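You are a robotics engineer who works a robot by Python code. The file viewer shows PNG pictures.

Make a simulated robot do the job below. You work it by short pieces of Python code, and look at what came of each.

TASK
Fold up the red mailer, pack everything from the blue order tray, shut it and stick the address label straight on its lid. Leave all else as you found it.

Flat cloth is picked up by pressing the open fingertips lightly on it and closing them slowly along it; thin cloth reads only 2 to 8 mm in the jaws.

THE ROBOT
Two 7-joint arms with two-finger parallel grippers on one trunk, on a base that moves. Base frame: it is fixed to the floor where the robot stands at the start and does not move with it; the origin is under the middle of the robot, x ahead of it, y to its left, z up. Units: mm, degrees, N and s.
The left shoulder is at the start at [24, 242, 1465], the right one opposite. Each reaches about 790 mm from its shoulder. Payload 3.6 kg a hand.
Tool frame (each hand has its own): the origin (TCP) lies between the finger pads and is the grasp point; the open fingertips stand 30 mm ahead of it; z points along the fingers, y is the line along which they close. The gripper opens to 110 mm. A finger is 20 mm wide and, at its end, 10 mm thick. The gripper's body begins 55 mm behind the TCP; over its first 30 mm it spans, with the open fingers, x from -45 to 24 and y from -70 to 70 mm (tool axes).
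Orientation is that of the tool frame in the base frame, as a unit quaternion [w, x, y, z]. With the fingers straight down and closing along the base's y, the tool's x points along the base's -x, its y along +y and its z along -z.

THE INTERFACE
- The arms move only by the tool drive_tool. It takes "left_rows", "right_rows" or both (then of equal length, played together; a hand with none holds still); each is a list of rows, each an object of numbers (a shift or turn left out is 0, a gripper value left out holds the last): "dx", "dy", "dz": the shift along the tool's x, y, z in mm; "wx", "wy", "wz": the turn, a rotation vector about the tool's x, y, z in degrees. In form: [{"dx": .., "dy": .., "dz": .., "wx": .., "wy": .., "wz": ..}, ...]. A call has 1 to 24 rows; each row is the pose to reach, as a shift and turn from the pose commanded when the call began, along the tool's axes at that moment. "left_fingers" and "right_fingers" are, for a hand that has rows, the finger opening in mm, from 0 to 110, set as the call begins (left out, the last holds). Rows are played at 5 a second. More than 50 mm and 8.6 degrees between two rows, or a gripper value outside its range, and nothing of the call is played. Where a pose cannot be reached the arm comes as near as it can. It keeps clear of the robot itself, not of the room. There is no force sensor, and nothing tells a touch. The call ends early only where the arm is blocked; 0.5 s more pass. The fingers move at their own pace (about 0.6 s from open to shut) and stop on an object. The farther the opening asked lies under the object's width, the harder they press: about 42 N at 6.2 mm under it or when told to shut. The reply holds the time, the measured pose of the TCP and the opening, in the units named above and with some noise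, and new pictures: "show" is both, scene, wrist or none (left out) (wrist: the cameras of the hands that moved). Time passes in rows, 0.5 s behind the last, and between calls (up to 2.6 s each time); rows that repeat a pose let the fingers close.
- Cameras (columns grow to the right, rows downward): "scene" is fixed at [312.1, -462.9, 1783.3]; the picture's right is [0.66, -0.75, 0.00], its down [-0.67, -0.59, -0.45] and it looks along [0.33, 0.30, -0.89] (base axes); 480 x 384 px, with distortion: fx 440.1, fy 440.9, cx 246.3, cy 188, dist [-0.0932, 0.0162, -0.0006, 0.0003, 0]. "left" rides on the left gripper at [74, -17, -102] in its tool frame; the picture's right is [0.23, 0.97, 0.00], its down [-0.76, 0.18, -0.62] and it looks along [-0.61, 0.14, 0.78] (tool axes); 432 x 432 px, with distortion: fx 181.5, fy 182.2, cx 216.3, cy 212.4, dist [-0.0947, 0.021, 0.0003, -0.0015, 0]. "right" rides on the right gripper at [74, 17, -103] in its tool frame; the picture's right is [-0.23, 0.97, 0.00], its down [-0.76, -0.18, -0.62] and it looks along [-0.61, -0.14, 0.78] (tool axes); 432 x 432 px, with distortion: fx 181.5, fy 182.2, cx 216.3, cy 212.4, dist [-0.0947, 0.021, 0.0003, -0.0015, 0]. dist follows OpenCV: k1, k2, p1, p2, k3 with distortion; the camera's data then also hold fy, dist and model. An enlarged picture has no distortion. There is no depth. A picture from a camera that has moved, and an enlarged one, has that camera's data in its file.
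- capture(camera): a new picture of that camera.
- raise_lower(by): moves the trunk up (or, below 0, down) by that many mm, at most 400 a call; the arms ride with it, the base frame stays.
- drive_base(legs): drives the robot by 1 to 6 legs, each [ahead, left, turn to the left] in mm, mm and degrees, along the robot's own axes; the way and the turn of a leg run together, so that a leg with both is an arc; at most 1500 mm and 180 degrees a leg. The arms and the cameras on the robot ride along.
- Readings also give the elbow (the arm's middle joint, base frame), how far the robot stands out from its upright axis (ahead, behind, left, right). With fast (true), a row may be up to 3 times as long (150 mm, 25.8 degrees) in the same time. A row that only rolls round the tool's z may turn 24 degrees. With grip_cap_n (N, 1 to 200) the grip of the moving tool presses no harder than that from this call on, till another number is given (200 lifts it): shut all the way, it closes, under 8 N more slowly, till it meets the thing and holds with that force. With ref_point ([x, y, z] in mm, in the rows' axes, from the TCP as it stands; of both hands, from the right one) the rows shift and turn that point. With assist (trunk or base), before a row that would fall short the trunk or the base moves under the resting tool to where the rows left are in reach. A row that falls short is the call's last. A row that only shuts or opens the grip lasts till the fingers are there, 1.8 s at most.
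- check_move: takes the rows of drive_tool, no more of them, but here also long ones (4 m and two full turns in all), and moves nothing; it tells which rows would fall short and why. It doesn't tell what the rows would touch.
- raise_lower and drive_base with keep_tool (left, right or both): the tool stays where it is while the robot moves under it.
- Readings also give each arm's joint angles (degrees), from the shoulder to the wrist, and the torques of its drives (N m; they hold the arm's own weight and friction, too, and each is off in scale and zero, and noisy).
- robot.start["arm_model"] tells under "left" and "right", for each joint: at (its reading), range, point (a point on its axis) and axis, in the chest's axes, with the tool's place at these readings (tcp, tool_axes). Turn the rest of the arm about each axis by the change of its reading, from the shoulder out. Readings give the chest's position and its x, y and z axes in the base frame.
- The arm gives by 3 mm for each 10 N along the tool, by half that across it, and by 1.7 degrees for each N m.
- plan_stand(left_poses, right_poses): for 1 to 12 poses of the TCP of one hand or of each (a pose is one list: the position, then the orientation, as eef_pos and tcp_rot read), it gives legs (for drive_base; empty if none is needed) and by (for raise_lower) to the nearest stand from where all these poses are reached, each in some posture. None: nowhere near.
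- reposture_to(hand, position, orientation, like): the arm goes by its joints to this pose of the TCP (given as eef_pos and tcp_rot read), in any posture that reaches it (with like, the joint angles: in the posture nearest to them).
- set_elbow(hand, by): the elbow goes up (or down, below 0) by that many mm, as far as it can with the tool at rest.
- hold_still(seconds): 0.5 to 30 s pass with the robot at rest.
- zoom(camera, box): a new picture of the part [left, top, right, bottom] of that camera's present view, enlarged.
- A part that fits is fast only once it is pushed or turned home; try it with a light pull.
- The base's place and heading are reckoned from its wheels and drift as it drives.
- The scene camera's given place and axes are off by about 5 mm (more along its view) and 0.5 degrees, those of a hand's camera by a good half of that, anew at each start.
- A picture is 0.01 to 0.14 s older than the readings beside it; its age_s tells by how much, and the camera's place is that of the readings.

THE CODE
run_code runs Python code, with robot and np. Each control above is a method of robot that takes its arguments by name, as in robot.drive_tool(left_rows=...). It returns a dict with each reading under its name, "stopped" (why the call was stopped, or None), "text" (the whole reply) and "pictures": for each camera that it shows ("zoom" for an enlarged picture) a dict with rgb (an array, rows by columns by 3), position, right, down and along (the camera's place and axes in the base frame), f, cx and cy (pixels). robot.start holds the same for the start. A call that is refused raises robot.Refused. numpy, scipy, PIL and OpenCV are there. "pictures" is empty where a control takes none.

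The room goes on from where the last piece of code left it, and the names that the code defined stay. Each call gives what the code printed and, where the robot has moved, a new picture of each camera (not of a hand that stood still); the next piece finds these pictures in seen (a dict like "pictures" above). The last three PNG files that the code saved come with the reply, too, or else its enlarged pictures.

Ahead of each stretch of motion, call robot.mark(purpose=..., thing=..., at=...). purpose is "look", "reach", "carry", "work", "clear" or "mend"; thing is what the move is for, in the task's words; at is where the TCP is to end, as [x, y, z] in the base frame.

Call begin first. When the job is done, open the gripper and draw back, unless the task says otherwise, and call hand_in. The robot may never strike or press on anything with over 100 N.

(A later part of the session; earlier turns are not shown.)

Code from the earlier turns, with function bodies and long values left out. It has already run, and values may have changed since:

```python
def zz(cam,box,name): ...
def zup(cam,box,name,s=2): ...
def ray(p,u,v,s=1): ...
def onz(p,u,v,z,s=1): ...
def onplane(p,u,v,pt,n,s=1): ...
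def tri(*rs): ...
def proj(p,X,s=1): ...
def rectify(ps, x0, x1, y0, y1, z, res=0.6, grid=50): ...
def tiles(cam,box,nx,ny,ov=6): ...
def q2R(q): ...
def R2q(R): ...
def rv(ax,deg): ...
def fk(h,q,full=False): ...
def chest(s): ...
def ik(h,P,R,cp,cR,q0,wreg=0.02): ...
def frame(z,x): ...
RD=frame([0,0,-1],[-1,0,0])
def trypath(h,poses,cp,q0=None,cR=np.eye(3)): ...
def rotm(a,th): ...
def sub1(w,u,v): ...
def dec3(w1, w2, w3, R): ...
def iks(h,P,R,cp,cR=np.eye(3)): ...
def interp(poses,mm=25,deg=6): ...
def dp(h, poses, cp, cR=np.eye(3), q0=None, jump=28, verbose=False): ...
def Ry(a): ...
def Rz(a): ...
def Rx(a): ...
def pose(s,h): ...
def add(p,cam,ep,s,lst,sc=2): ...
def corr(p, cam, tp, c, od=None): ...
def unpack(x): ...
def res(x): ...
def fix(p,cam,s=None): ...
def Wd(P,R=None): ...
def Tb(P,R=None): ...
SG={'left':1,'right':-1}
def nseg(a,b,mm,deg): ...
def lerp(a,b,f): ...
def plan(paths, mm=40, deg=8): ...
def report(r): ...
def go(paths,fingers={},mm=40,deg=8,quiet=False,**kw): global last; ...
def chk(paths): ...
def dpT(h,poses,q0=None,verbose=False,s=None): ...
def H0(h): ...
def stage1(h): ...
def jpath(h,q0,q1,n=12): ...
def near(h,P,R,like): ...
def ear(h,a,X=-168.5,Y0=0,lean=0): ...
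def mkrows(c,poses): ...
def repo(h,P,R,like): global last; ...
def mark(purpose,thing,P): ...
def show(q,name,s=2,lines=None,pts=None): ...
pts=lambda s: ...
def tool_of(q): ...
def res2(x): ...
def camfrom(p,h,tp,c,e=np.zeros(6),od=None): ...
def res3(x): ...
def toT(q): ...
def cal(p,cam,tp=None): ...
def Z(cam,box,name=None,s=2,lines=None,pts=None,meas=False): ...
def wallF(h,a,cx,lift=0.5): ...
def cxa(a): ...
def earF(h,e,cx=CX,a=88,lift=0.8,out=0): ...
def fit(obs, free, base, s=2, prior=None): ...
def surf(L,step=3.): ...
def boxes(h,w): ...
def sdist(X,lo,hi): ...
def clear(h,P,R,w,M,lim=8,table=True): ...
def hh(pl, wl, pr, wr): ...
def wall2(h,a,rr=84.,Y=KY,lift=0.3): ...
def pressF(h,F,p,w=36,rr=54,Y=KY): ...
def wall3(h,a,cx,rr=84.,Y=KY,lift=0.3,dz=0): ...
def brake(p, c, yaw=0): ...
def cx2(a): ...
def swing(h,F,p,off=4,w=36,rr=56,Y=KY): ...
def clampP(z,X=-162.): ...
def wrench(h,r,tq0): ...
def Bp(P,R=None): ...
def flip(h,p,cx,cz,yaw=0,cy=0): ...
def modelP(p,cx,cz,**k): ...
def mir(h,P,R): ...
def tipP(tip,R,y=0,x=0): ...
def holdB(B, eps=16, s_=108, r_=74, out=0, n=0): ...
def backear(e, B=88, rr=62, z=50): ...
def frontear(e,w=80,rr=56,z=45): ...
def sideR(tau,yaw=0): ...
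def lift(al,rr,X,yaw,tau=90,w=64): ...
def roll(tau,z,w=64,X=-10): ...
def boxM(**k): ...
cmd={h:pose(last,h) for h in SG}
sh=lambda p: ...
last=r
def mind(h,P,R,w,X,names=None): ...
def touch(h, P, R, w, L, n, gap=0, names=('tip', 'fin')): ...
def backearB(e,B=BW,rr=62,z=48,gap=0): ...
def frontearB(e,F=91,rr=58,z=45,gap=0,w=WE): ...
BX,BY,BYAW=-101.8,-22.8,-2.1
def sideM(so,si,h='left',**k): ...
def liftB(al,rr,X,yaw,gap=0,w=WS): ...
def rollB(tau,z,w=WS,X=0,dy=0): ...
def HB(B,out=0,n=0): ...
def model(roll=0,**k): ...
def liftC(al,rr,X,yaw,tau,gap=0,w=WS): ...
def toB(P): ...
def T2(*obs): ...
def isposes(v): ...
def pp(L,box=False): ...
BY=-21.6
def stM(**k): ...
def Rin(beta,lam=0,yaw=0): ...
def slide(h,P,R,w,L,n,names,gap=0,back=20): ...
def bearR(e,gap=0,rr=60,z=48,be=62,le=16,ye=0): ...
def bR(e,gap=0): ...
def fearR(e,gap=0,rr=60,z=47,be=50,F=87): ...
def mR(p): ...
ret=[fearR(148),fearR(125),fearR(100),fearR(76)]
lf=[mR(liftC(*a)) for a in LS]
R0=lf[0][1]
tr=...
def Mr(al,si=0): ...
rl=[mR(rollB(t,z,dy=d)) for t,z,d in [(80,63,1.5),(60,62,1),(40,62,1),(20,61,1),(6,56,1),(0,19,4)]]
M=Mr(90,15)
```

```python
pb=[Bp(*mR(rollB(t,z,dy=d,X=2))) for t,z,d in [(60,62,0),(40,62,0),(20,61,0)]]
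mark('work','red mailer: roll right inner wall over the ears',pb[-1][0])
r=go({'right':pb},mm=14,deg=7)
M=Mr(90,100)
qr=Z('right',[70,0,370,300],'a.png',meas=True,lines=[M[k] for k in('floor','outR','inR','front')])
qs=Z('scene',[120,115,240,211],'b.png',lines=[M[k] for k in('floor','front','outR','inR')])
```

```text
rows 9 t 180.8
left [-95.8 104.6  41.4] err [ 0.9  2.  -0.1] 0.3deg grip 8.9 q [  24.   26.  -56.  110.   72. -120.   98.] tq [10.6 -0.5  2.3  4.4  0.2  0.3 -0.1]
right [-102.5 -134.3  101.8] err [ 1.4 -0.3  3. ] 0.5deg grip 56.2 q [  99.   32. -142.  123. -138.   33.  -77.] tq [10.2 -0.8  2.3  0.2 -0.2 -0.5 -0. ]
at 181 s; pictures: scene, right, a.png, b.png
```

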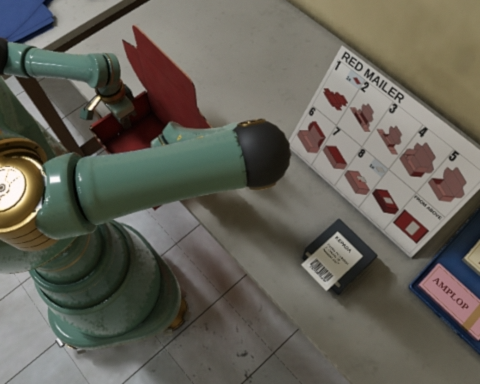

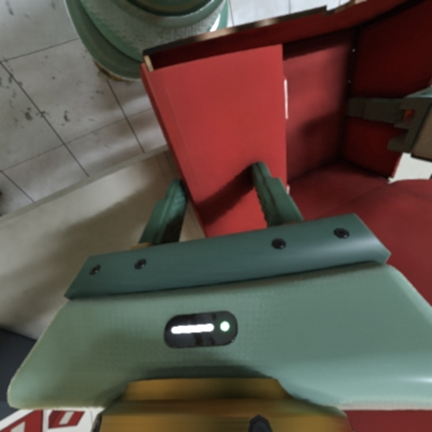

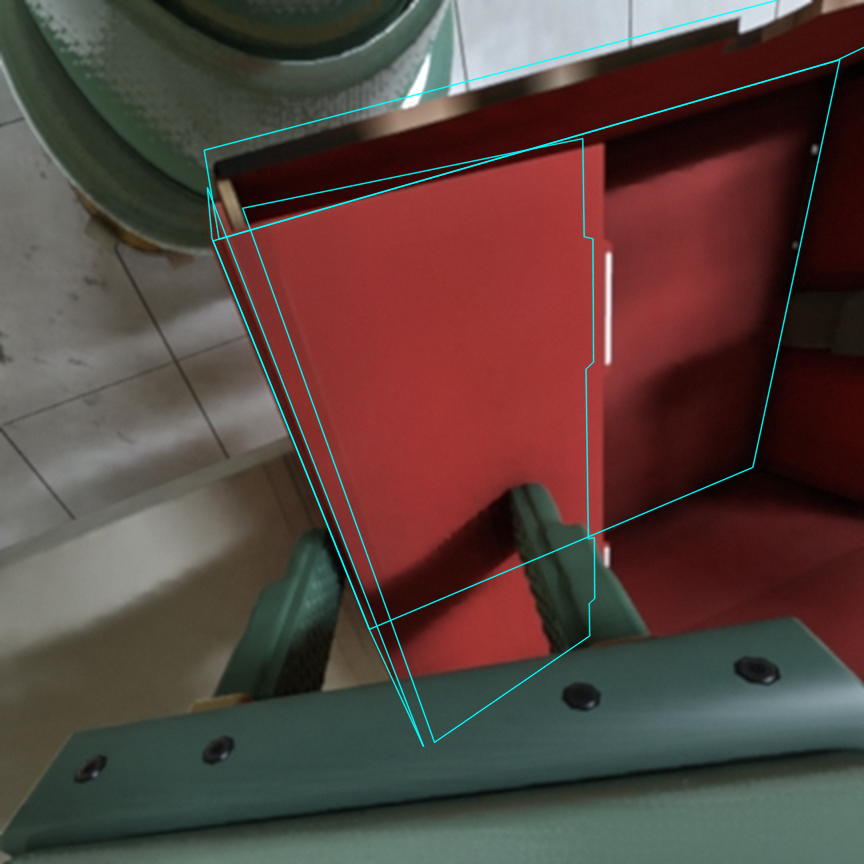

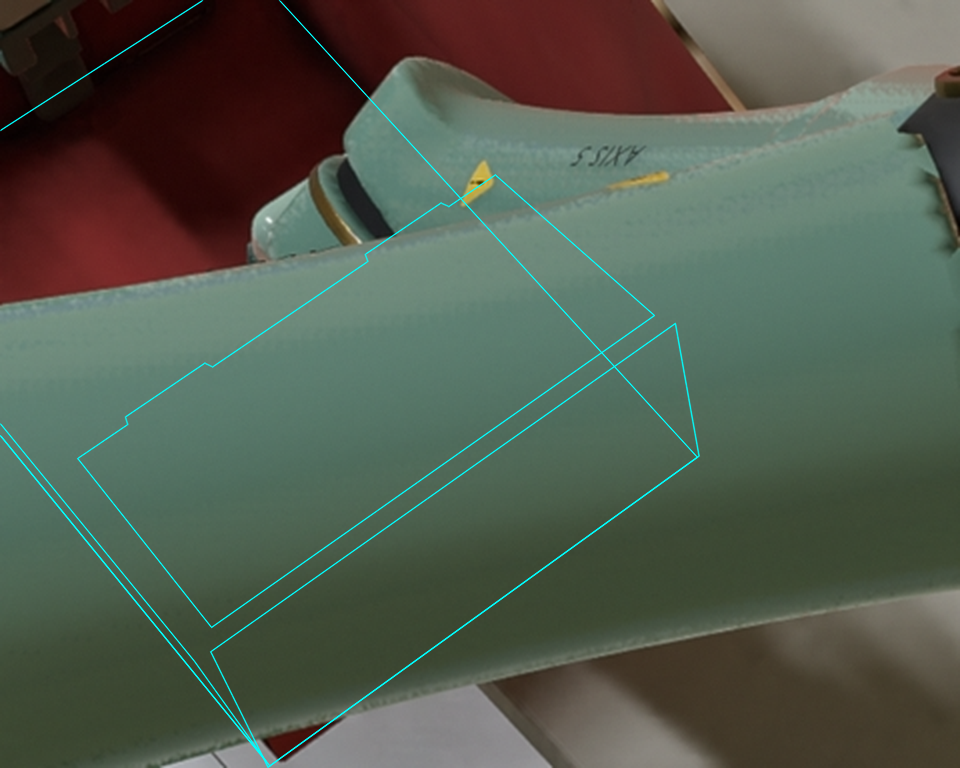

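```python
def armpts(h,r=None,q=None):
    r=r or last; cp,cR=chest(r); P,R,pts,_=fk(h,np.array(q if q is not None else r[h+'_joint angles']),True)
    return [Tb(cp+cR@pts[i]) for i in (1,3,5)]+[Tb(cp+cR@P)]
def armclear(h,M,r=None,q=None):
    S,E,W,P=armpts(h,r,q); X=np.concatenate([surf(M[k]) for k in M if k[:3] in('lid','tuc','win')])
    def sd(a,b):
        t=np.clip((X-a)@(b-a)/((b-a)@(b-a)),0,1); return np.linalg.norm(X-a-t[:,None]*(b-a),axis=1).min().round(0)
    return S.round(0),E.round(0),W.round(0),'axis dist upper/fore',sd(S,E),sd(E,W)
print(armclear('right',M)); print(armclear('left',M))
pb=[Bp(*mR(rollB(t,z,dy=d,X=2))) for t,z,d in [(6,56,0),(0,40,1),(0,18,3)]]
pc=Bp(*mR((np.array([2,123.3,47]),sideR(0))))
chk({'right':pb+[pc,(pc[0]-[0,0,14],pc[1])]})
```

```text
(array([-368., -257.,  488.]), array([ -92., -404.,  484.]), array([-107., -200.,  280.]), 'axis dist upper/fore', np.float64(327.0), np.float64(110.0))
(array([-370.,  227.,  488.]), array([-261.,  343.,  218.]), array([-97., 105., 232.]), 'axis dist upper/fore', np.float64(316.0), np.float64(97.0))
every row is in reach
at 181 s; pictures: scene
```

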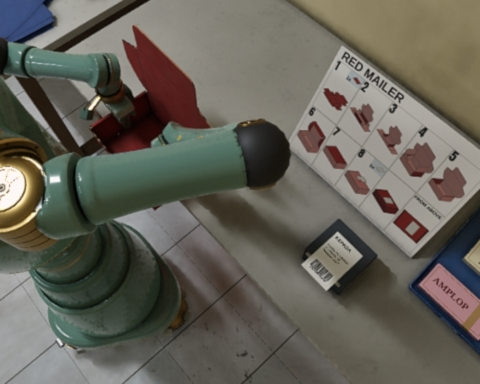

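```python
mark('work','red mailer: roll right inner wall over the ears',pb[-1][0])
r=go({'right':pb},mm=12,deg=7,quiet=True)
qr=Z('right',[70,0,370,300],'a.png',meas=True,lines=[Mr(90,146)[k] for k in('floor','outR','inR','front')])
pc=Bp(*mR((np.array([2,122.3,47]),sideR(0))))
mark('work','red mailer: press right inner wall against the ears',pc[0])
r=go({'right':[pc,pc]},fingers={'right':0},mm=30,grip_cap_n=12)
M=Mr(90,180)
qr=Z('right',[70,0,370,300],'b.png',meas=True,lines=[M[k] for k in('floor','inR','front','slotRa','slotRb')])
qs=Z('scene',[120,115,240,211],'c.png')
```

```text
rows 2 t 183.5
left [-96.5 103.   41.7] err [0.2 0.4 0.2] 0.2deg grip 8.9 q [  24.   26.  -56.  110.   72. -121.   98.] tq [10.7  1.2  2.7  3.7 -0.3 -0.2  0. ]
right [-103.8 -143.    48.9] err [0.5 0.8 1.9] 0.5deg grip 44.0 q [  87.   24. -133.  113. -136.   61.  -91.] tq [11.   1.   1.8 -0.1  0.3  0.5 -0. ]
at 184 s; pictures: scene, right, a.png, b.png, c.png
```

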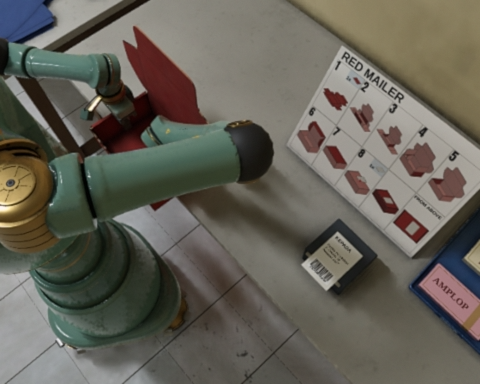

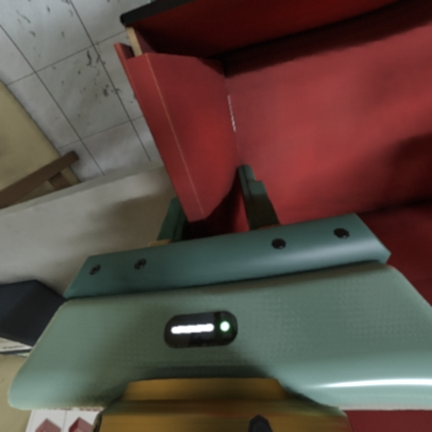

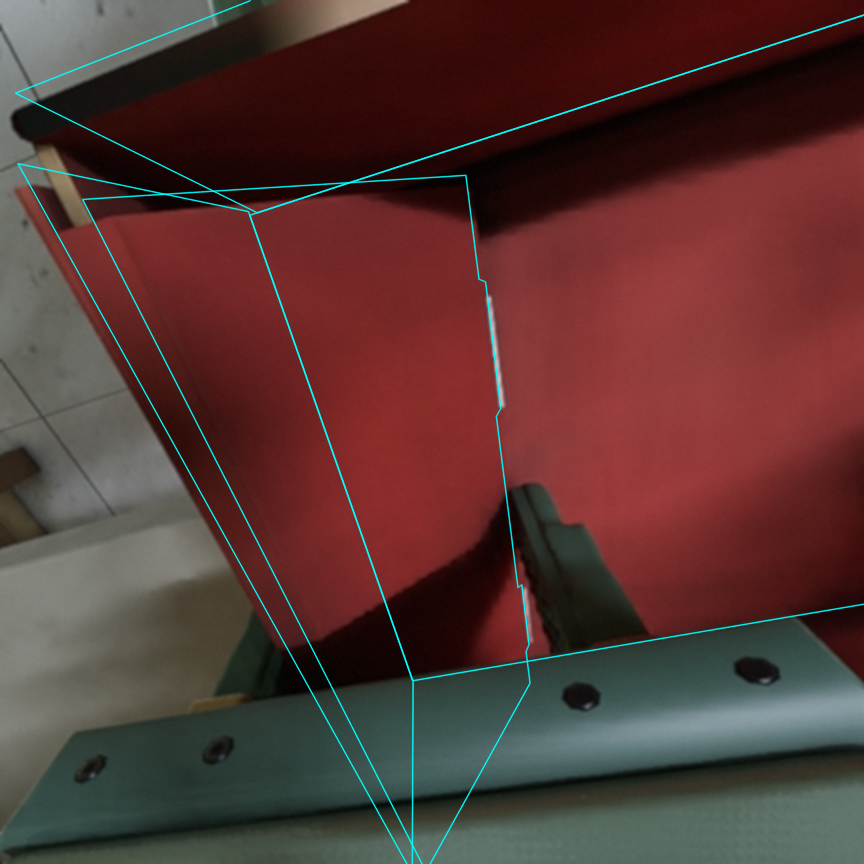

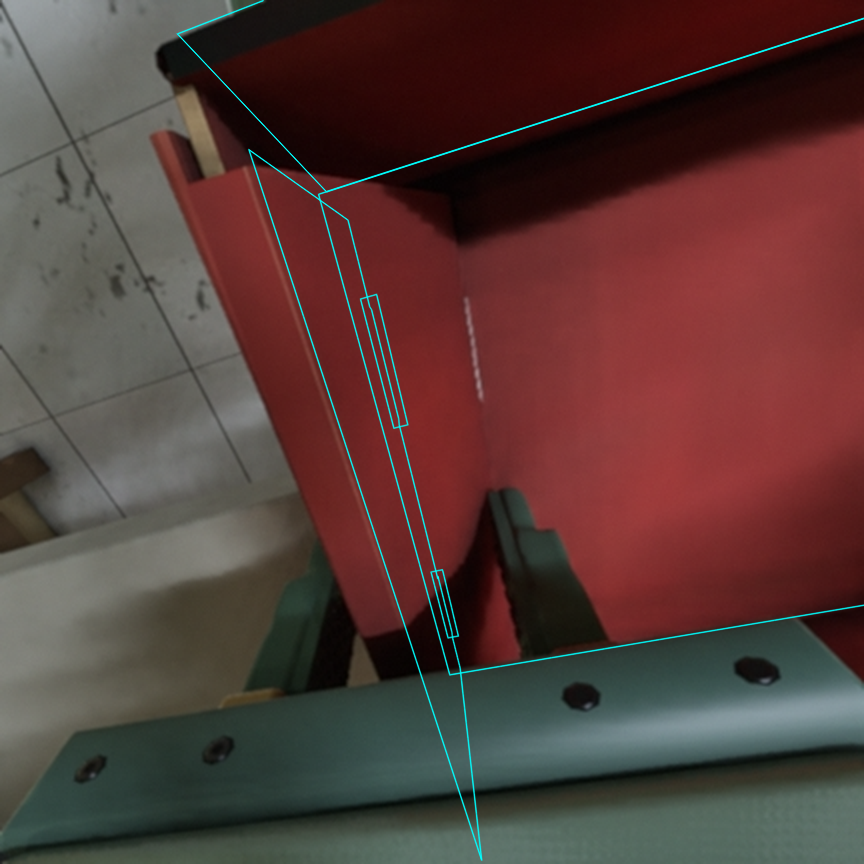

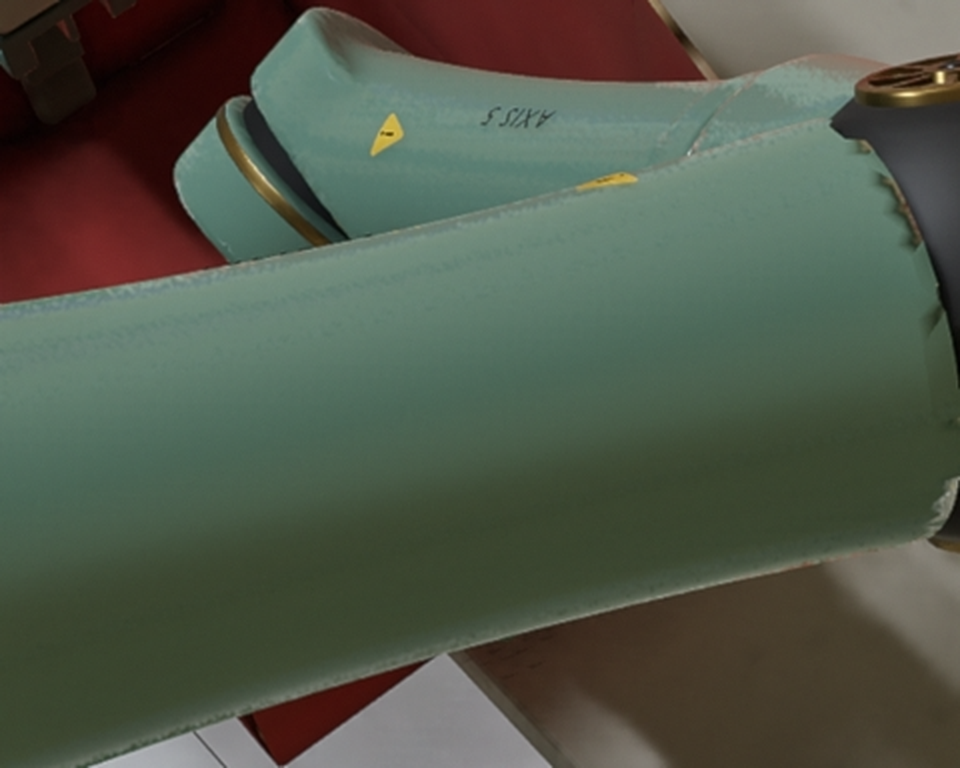

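```python
pc=Bp(*mR((np.array([2,123,47]),sideR(0))))
r=go({'right':[pc,pc,pc,pc]},fingers={'right':0},mm=30,grip_cap_n=45)
qr=Z('right',[70,0,330,260],'b.png',meas=True,lines=[M[k] for k in('floor','inR','front','slotRa','slotRb')])
```

```text
rows 4 t 185.9
left [-96.  104.6  42.3] err [0.7 2.1 0.8] 0.2deg grip 8.9 q [  24.   26.  -56.  110.   72. -121.   98.] tq [10.3 -0.7  2.   4.6  0.3  0.4 -0. ]
right [-103.8 -144.5   50.9] err [0.5 0.1 3.9] 0.5deg grip 8.6 q [  87.   24. -133.  113. -136.   61.  -92.] tq [ 9.5 -0.5  2.6 -0.1 -0.4 -0.9  0.1]
at 186 s; pictures: scene, right, b.png
```

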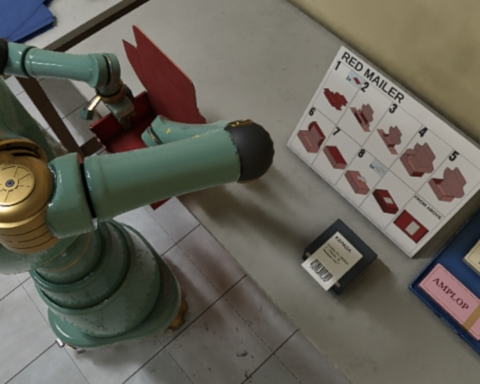

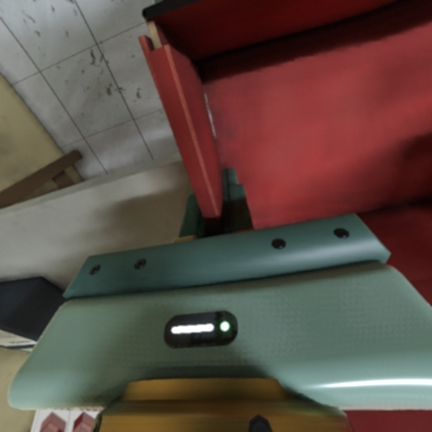

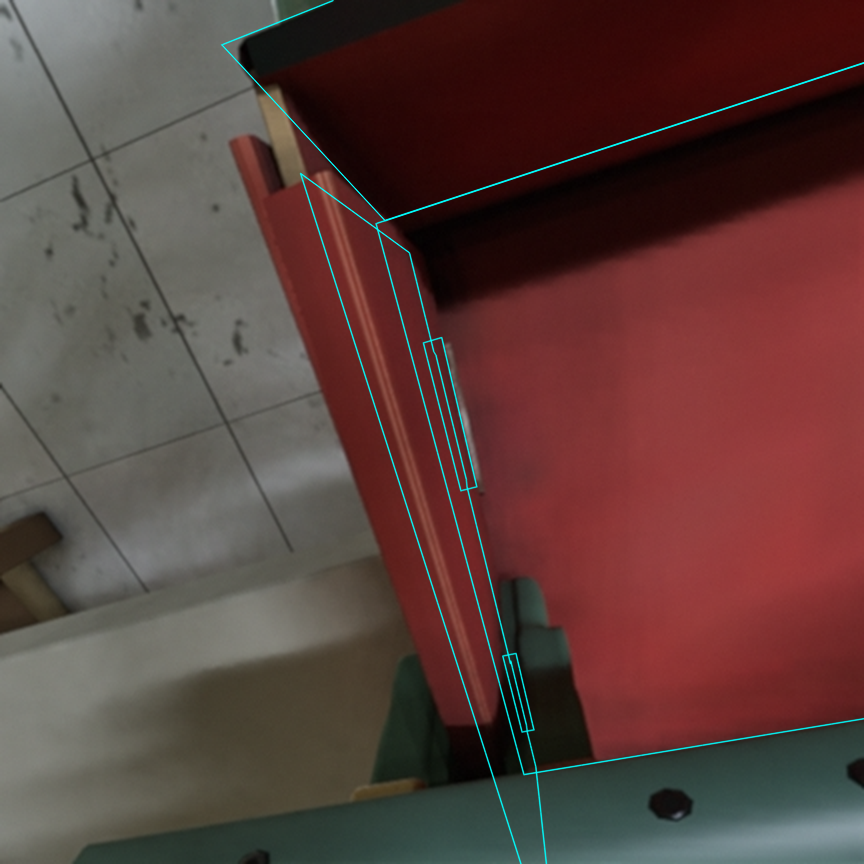

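```python
pd=[Bp(*mR((np.array([2,123,z]),sideR(0)))) for z in (47,43,39,35,32,32)]
mark('work','red mailer: press right inner wall down so its tabs click',pd[-1][0])
r=go({'right':pd},fingers={'right':0},mm=30,grip_cap_n=15)
qr=Z('right',[110,10,290,190],'b.png',meas=True)
ql=Z('left',[0,0,432,432],'a.png',meas=True)
```

```text
rows 6 t 187.3
left [-96.8 105.7  41.5] err [-0.1  3.1  0. ] 0.3deg grip 8.9 q [  24.   26.  -56.  110.   72. -121.   98.] tq [10.3 -1.   1.9  5.   0.3  0.5 -0.1]
right [-104.  -145.2   41.1] err [ 0.3 -0.6  9.1] 0.4deg grip 9.7 q [  86.   24. -134.  112. -136.   60.  -92.] tq [ 5.8 -1.2  0.3 -1.2 -0.1 -1.1  0.1]
at 187 s; pictures: scene, right, b.png, a.png
```

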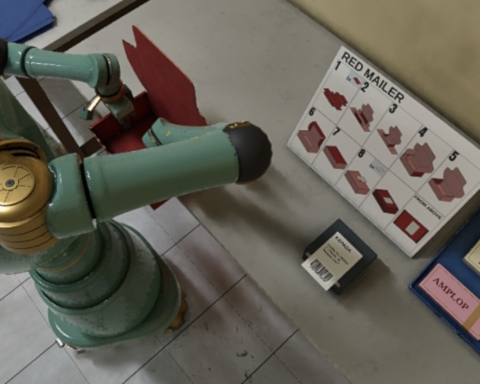

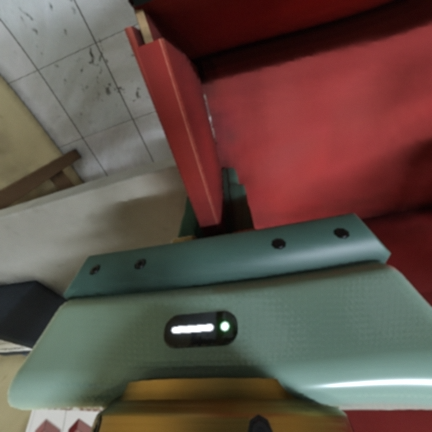

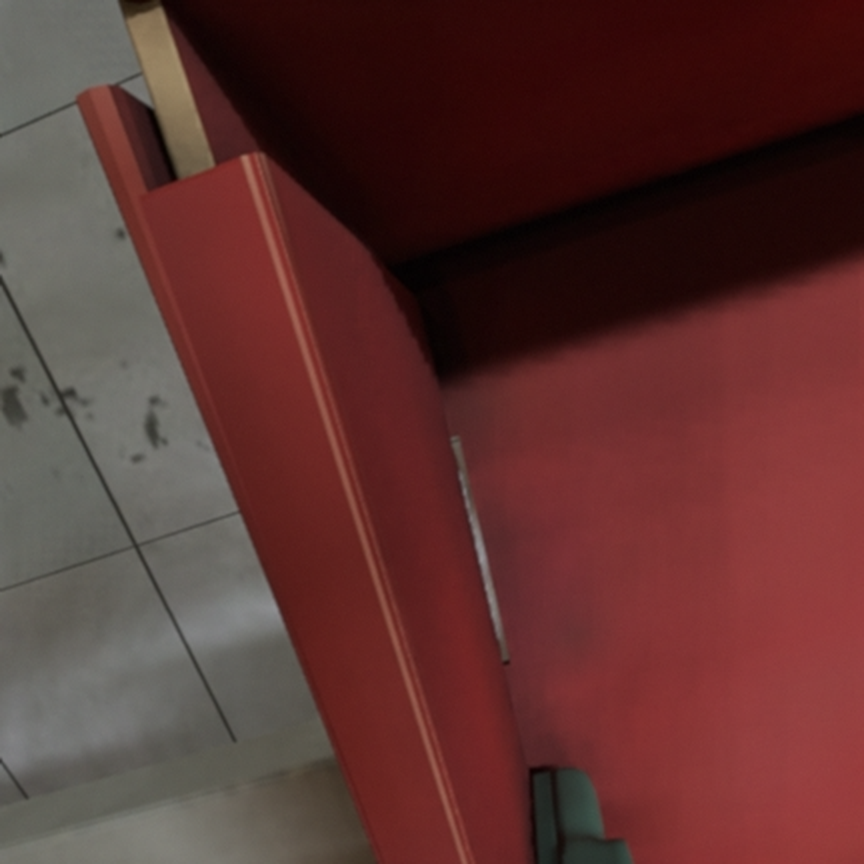

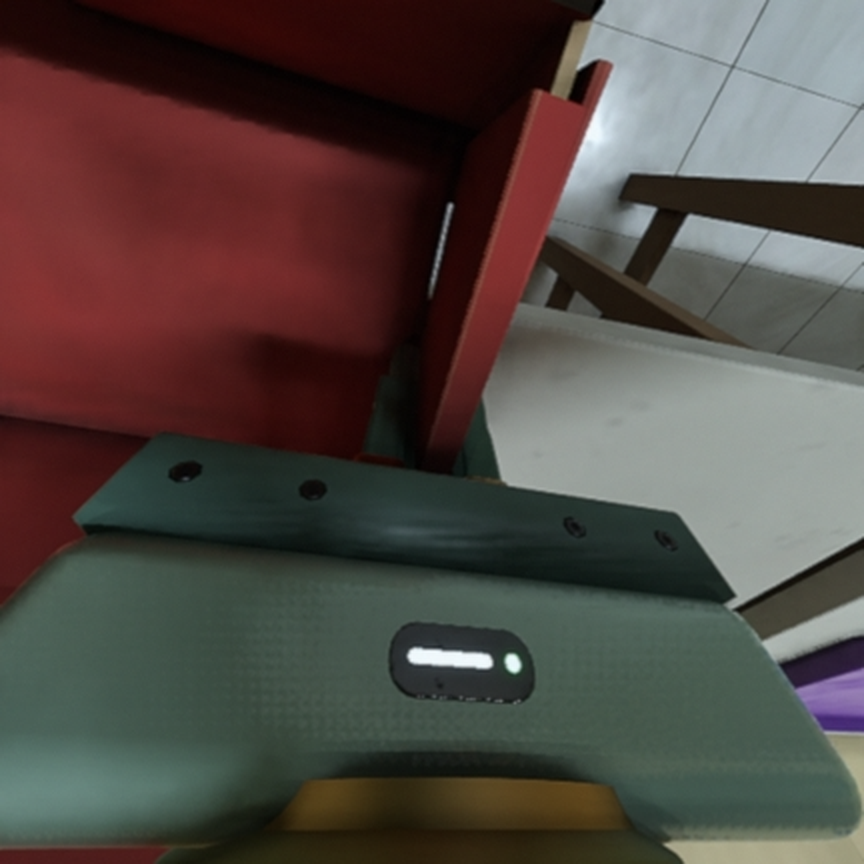

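```python
pu=Bp(*mR((np.array([2,123,39.5]),sideR(0))))
mark('work','red mailer: check that the right tabs hold',pu[0])
r=go({'right':[pu]},mm=30,quiet=True)
r=go({'right':[pu]},fingers={'right':36},mm=30)
qr=Z('right',[110,10,290,190],'b.png',meas=True)
qs=Z('scene',[0,0,480,384],'a.png')
```

```text
rows 1 t 188.4
left [-96.5 103.4  40.7] err [ 0.2  0.8 -0.8] 0.3deg grip 8.9 q [  24.   26.  -56.  110.   72. -121.   98.] tq [11.7  0.   2.6  4.3 -0.1 -0.   0.1]
right [-103.5 -143.8   40. ] err [0.8 0.8 0.5] 0.2deg grip 36.3 q [  86.   24. -133.  112. -137.   60.  -91.] tq [11.1 -0.2  2.3  0.2  0.  -0.  -0.1]
at 188 s; pictures: scene, right, b.png, a.png
```

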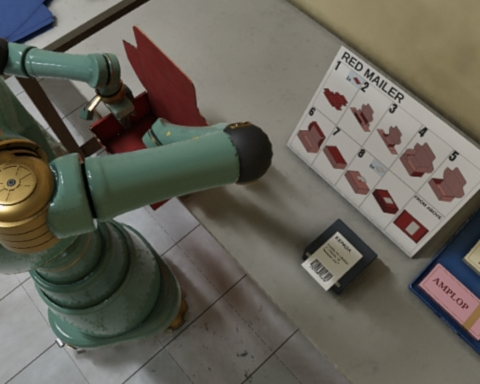

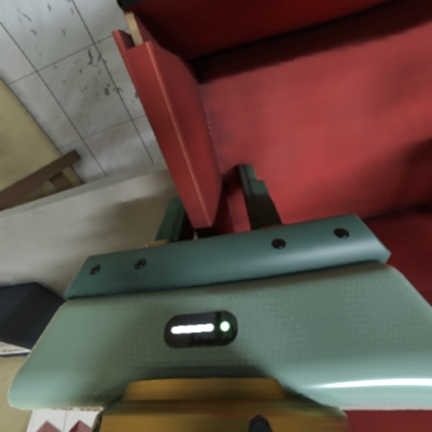

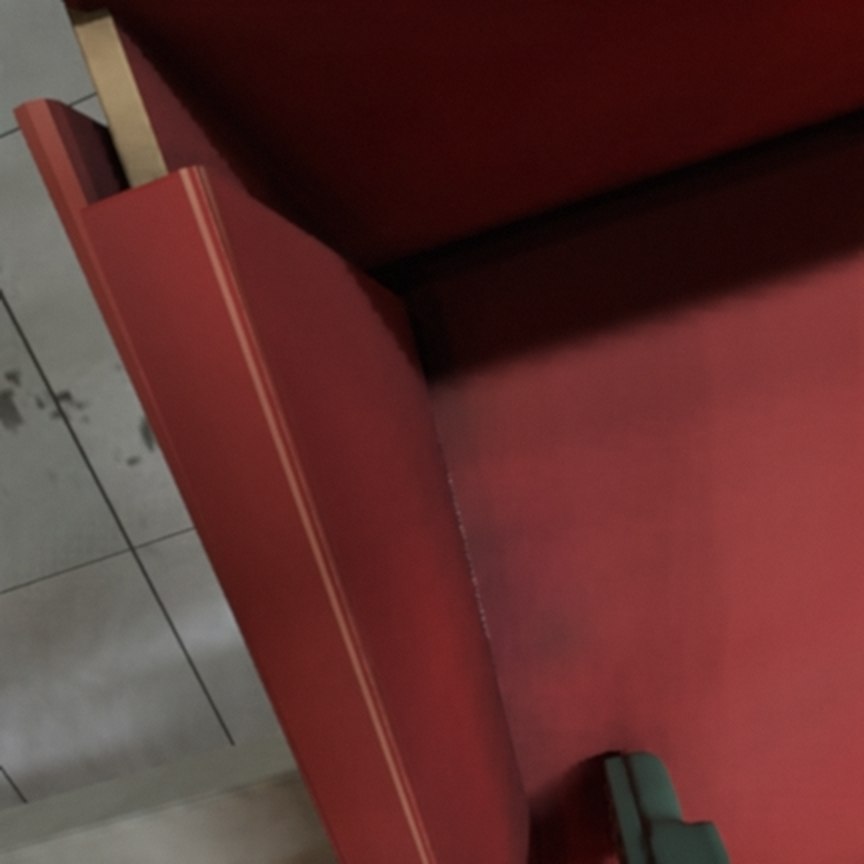

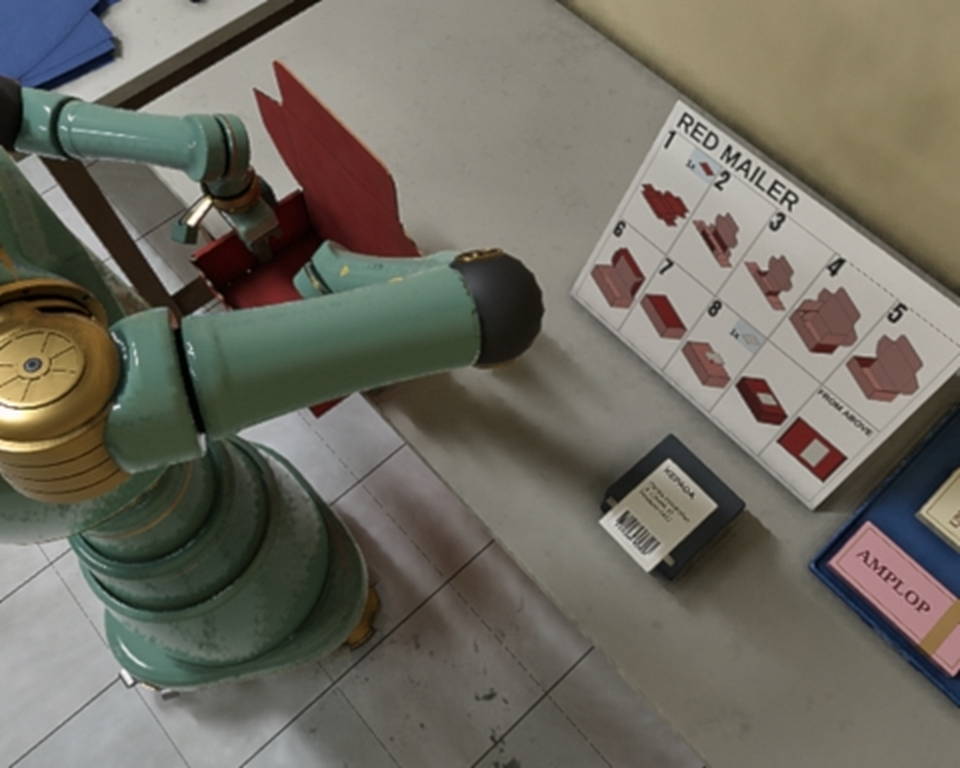

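```python
q1=Z('scene',[280,200,400,296],'a.png'); q2=Z('scene',[360,190,480,384],'b.png'); q3=Z('scene',[270,30,480,270],'c.png')
print(q2['rgb'].shape,q3['rgb'].shape)
print(Tb(np.array([312.1,-462.9,1783.3])))
print(robot.start.keys())
```

```text
(384, 480, 3) (384, 480, 3)
[-310.6 -625.4 1004. ]
dict_keys(['stopped', 'text', 'time', 'left_eef_pos', 'left_tcp_rot', 'left_grip_width', 'left_joint angles', 'left_joint torques', 'left_elbow', 'right_eef_pos', 'right_tcp_rot', 'right_grip_width', 'right_joint angles', 'right_joint torques', 'right_elbow', 'trunk travel left (down, up)', 'robot x, y, heading', 'stands out', 'chest position', 'chest axes', 'pictures', 'arm_model'])
at 188 s; pictures: a.png, b.png, c.png
```

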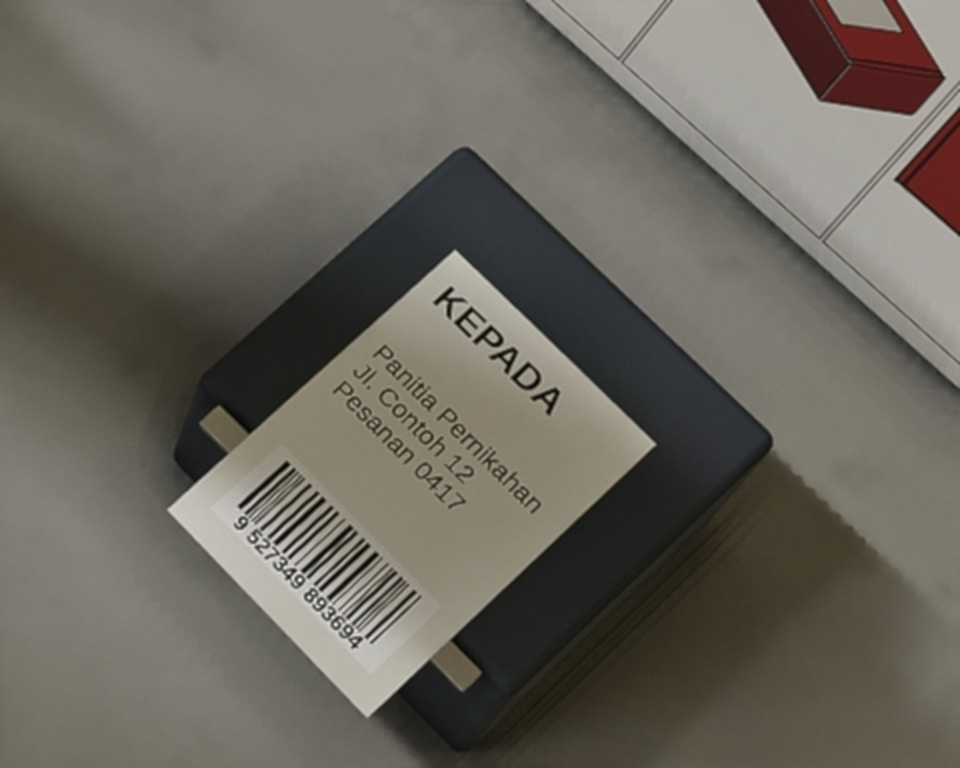

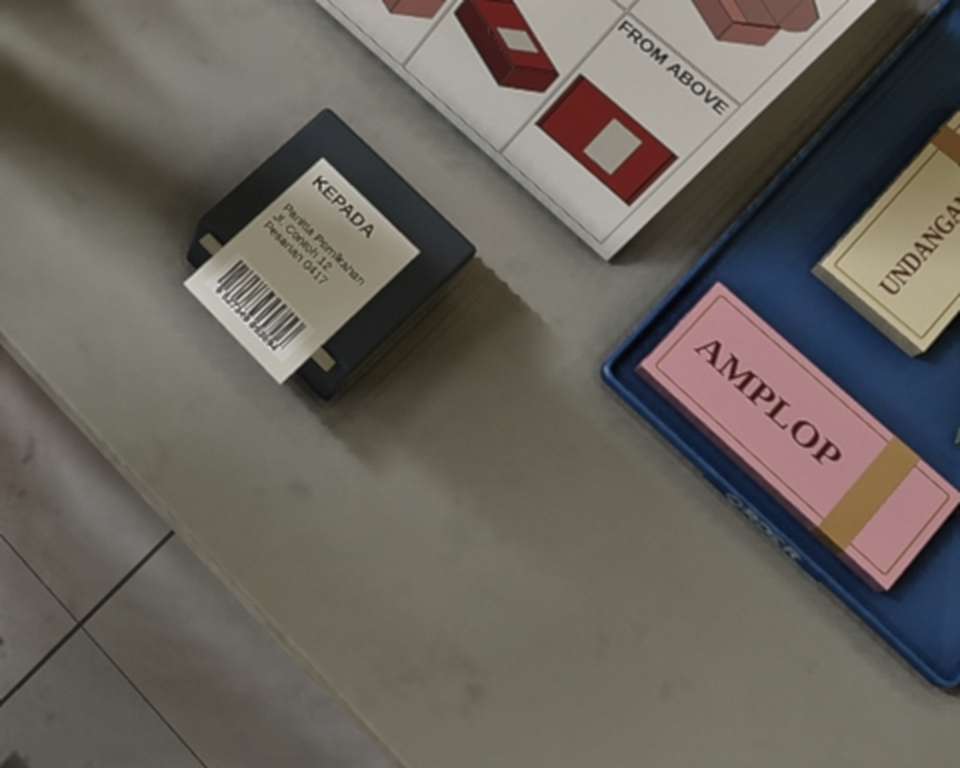

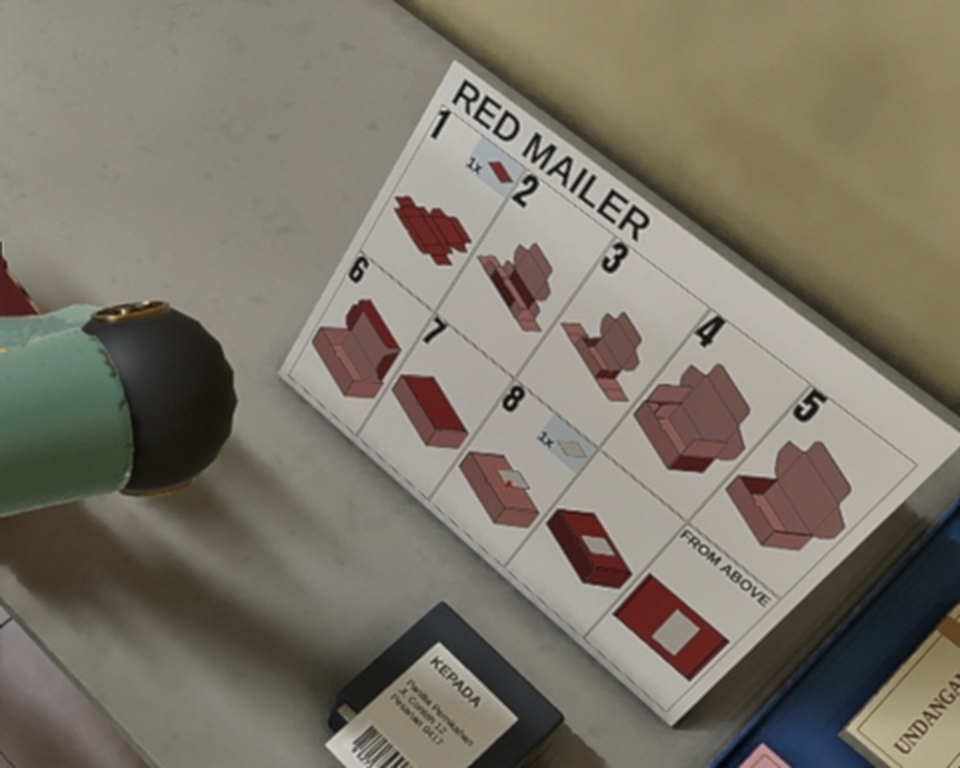

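```python
print('disp bottom FL',onz(q1,176,462,0,2),'FR',onz(q1,462,752,0,2))
for z in (60,80): print(z,'top BL',onz(q1,465,147,z,2),'BR',onz(q1,773,440,z,2),'label',[onz(q1,u,v,z,2).round(0) for u,v in[(167,510),(368,717),(656,444),(455,250)]])
print('stand',onz(q3,277,377,0,2),onz(q3,673,724,0,2))
print('tray',onz(q2,603,373,15,2),onz(q2,945,690,15,2),onz(q2,945,0,15,2))
print('pink',[onz(q2,u,v,25,2).round(0) for u,v in[(640,362),(718,282),(960,497),(887,587)]])
print('cream',[onz(q2,u,v,35,2).round(0) for u,v in[(822,257),(924,342),(955,110)]],'green',onz(q2,957,435,20,2))
```

```text
disp bottom FL [  -4.6 -479.4    0. ] FR [  -5.4 -595.3    0. ]
60 top BL [ 108.  -477.9   60. ] BR [ 106.1 -596.5   60. ] label [array([ -34., -496.,   60.]), array([ -35., -573.,   60.]), array([  81., -575.,   60.]), array([  82., -498.,   60.])]
80 top BL [  99.2 -481.    80. ] BR [  97.3 -597.    80. ] label [array([ -40., -499.,   80.]), array([ -41., -574.,   80.]), array([  73., -576.,   80.]), array([  74., -500.,   80.])]
stand [ 183.4 -232.7    0. ] [ 188.9 -653.5    0. ]
tray [ 122.9 -694.6   15. ] [ 122.8 -928.3   15. ] [ 482.8 -691.4   15. ]
pink [array([ 140., -704.,   25.]), array([ 213., -706.,   25.]), array([ 212., -874.,   25.]), array([ 140., -874.,   25.])]
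cream [array([ 266., -737.,   35.]), array([ 267., -807.,   35.]), array([ 406., -737.,   35.])] green [ 243.1 -854.2   20. ]
at 188 s; pictures: none, as the robot has not moved
```

```python
PL,RL=Tb(*cmd['left']); PR,RR=Tb(*cmd['right'])
# box to be square with the table, centre X=-18
dyaw=2.1; c0=np.array([BX+1,BY,0])
def carry(f,z):
    Rr=Rz(dyaw*f); return (c0+Rr@(PL-c0)+[83*f,0,z],Rr@RL)
Rv=Rz(-20)@Ry(-12)@RD
L=[(PL,RL),(PL,RL),carry(0.15,14),carry(0.6,20),carry(1,20)]
Rp=[(PR+[0,0,45],RR),(PR+[0,-3,92],RR),(PR+[0,-50,125],lerp((PR,RR),(PR,Rv),0.3)[1]),(PR+[20,-130,155],lerp((PR,RR),(PR,Rv),0.7)[1]),(np.array([-50,-350,215.]),Rv)]
print(Rv[:,2])
chk({'left':L,'right':Rp})
```

```text
[ 0.2 -0.1 -1. ]
every row is in reach
at 188 s; pictures: scene
```

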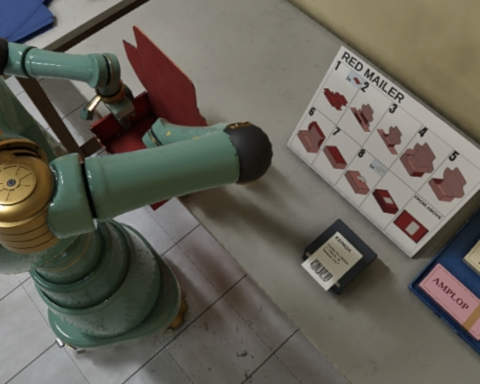

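```python
mark('carry','red mailer: onto the table, near the order tray',L[-1][0])
r=go({'left':L,'right':Rp},mm=42,deg=8.4)
print(armpts('right'))
qs=Z('scene',[60,0,300,240],'a.png',lines=list(model(bx=-18,by=BY,yaw=0,bz=20,F=87,Bk=89,eF=(90,90),eB=(90,90),so=(90,90),si=(180,180),lid=-1.6).values()))
qr=Z('right',[0,0,432,432],'b.png',meas=True)
```

```text
rows 12 t 191.3
left [-17.5 104.   63.3] err [0.7 1.4 1.8] 0.3deg grip 8.9 q [  33.   21.  -51.   98.   77. -123.   93.] tq [15.7 -0.4  3.5  4.3 -0.1  0.2  0. ]
right [ -48.4 -352.3  214.7] err [ 1.6 -2.3 -0.3] 0.5deg grip 36.3 q [ 110.   74. -126.  131. -137.   82. -122.] tq [ 7.5 -2.8  3.1 -0.7 -0.3 -0.1 -0. ]
[array([-366.7, -257.3,  486.5]), array([-257.5, -550.8,  498.2]), array([ -85.7, -338.6,  401.9]), array([ -49. , -351.7,  215.9])]
at 191 s; pictures: scene, right, left, a.png, b.png
```

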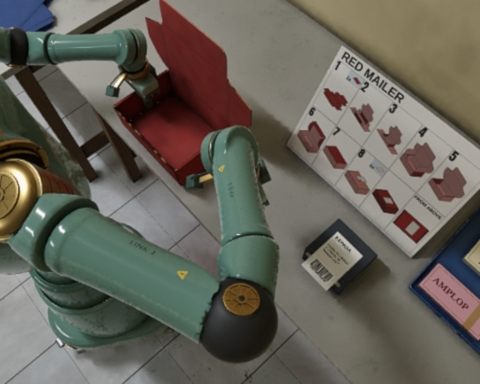

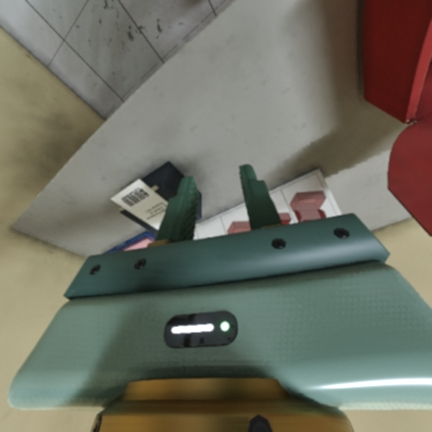

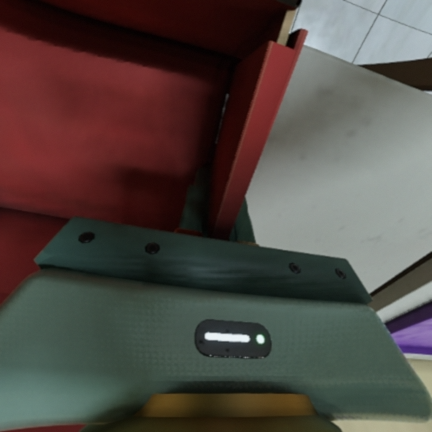

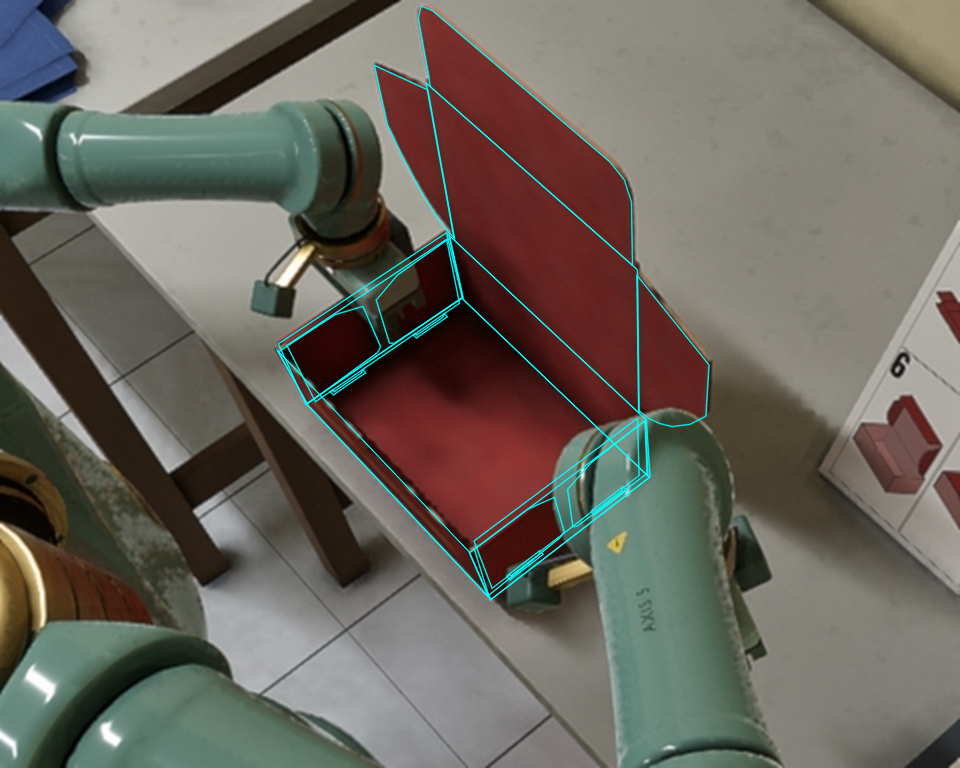

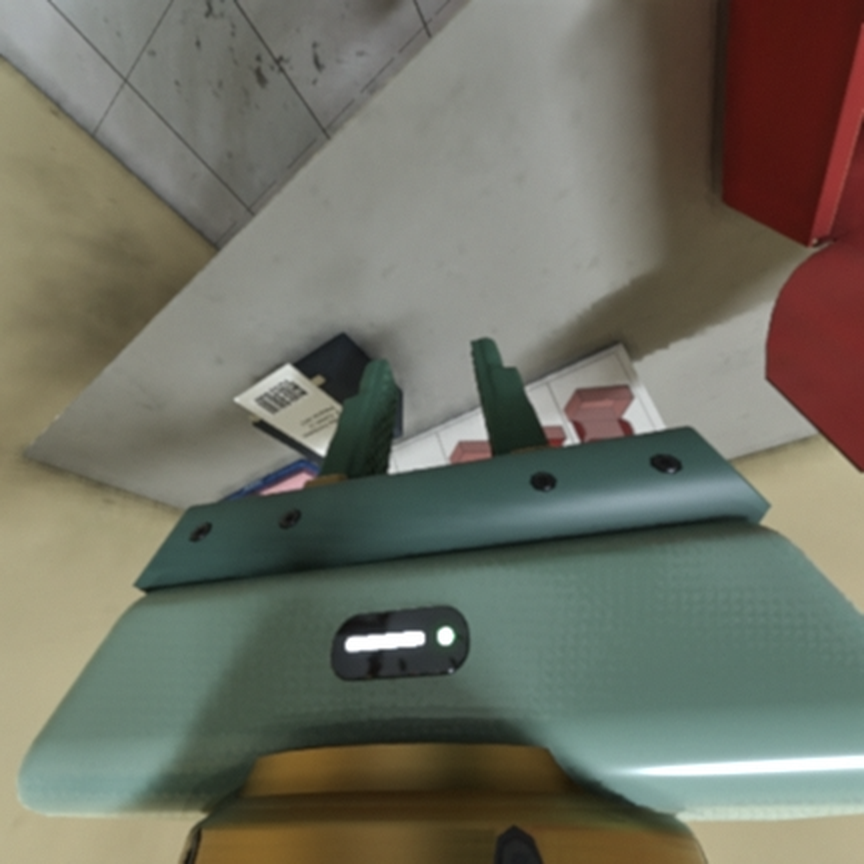

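```python
print('table corner',onz(qr,25,455,0,2),'table/wall',onz(qr,180,510,0,2),'floor/wall',onz(qr,215,243,-779,2),onz(qr,10,62,-779,2),'edge',onz(qr,215,248,0,2),onz(qr,465,0,0,2), 'back',onz(qr,810,437,0,2))
print(last['stands out'],Tb(np.array([*last['robot x, y, heading'][:2],0])))
for pl_ in ([[float(v) for v in Wd(np.array(P,float),R)[0]]+R2q(Wd(np.array(P,float),R)[1]) for P,R in [([330,-772,45],Ry(-20)@RD),([176,-790,45],Rz(90)@RD),([20,-290,60],Rz(90)@RD)]],):
    s=robot.plan_stand(right_poses=pl_); print(s['text'])
```

```text
table corner [ -115.3 -1005.7     0. ] table/wall [  107.8 -1021.      0. ] floor/wall [ -115.7 -1023.3  -779. ] [ -555.6 -1029.6  -779. ] edge [-123.5 -509.6    0. ] [-120.4 -270.     0. ] back [589.5   3.5   0. ]
[455.0, 277.0, 406.0, 607.0] [-417.3  -18.  -779.3]
legs: [[150.0, -300.0, 0.0], [0.0, 0.0, 15.0]]
by: -100.0
at 191 s; pictures: scene
```

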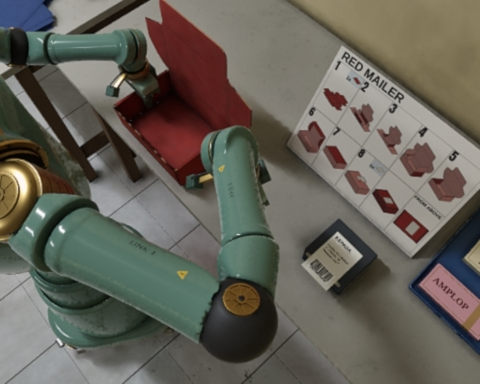

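```python
mark('carry','red mailer: onto the table, near the order tray',np.array([-18,-165,62.]))
r=robot.drive_base(legs=[[0,-268,0]]); last=r; print(r['stopped'],r['robot x, y, heading'],r['stands out'])
cmd={h:pose(last,h) for h in SG}; report(r)
M=model(bx=-18,by=-289.6,yaw=0,bz=20,F=87,Bk=89,eF=(90,90),eB=(90,90),so=(90,90),si=(180,180),lid=-1.6)
qs=Z('scene',[140,60,380,300],'a.png',lines=list(M.values()))
qr=Z('right',[0,0,432,432],'b.png',meas=True)
ql=Z('left',[0,0,432,432],'c.png',meas=True,lines=[[[-122,-600,0],[-122,490,0]]])
```

```text
None [239.8, -106.9, -6.0] [454.0, 277.0, 406.0, 608.0]
left [ -17.  -161.8   62.4] err [0. 0. 0.] 0.0deg grip 8.9 q [  33.   21.  -51.   98.   77. -123.   93.] tq [15.7 -0.5  3.3  4.3 -0.1  0.   0.1]
right [ -47.9 -617.5  215.4] err [0. 0. 0.] 0.0deg grip 36.3 q [ 110.   74. -126.  131. -137.   82. -122.] tq [ 7.9 -2.4  3.1 -0.6 -0.2 -0.2 -0.1]
at 194 s; pictures: scene, right, left, a.png, b.png, c.png
```

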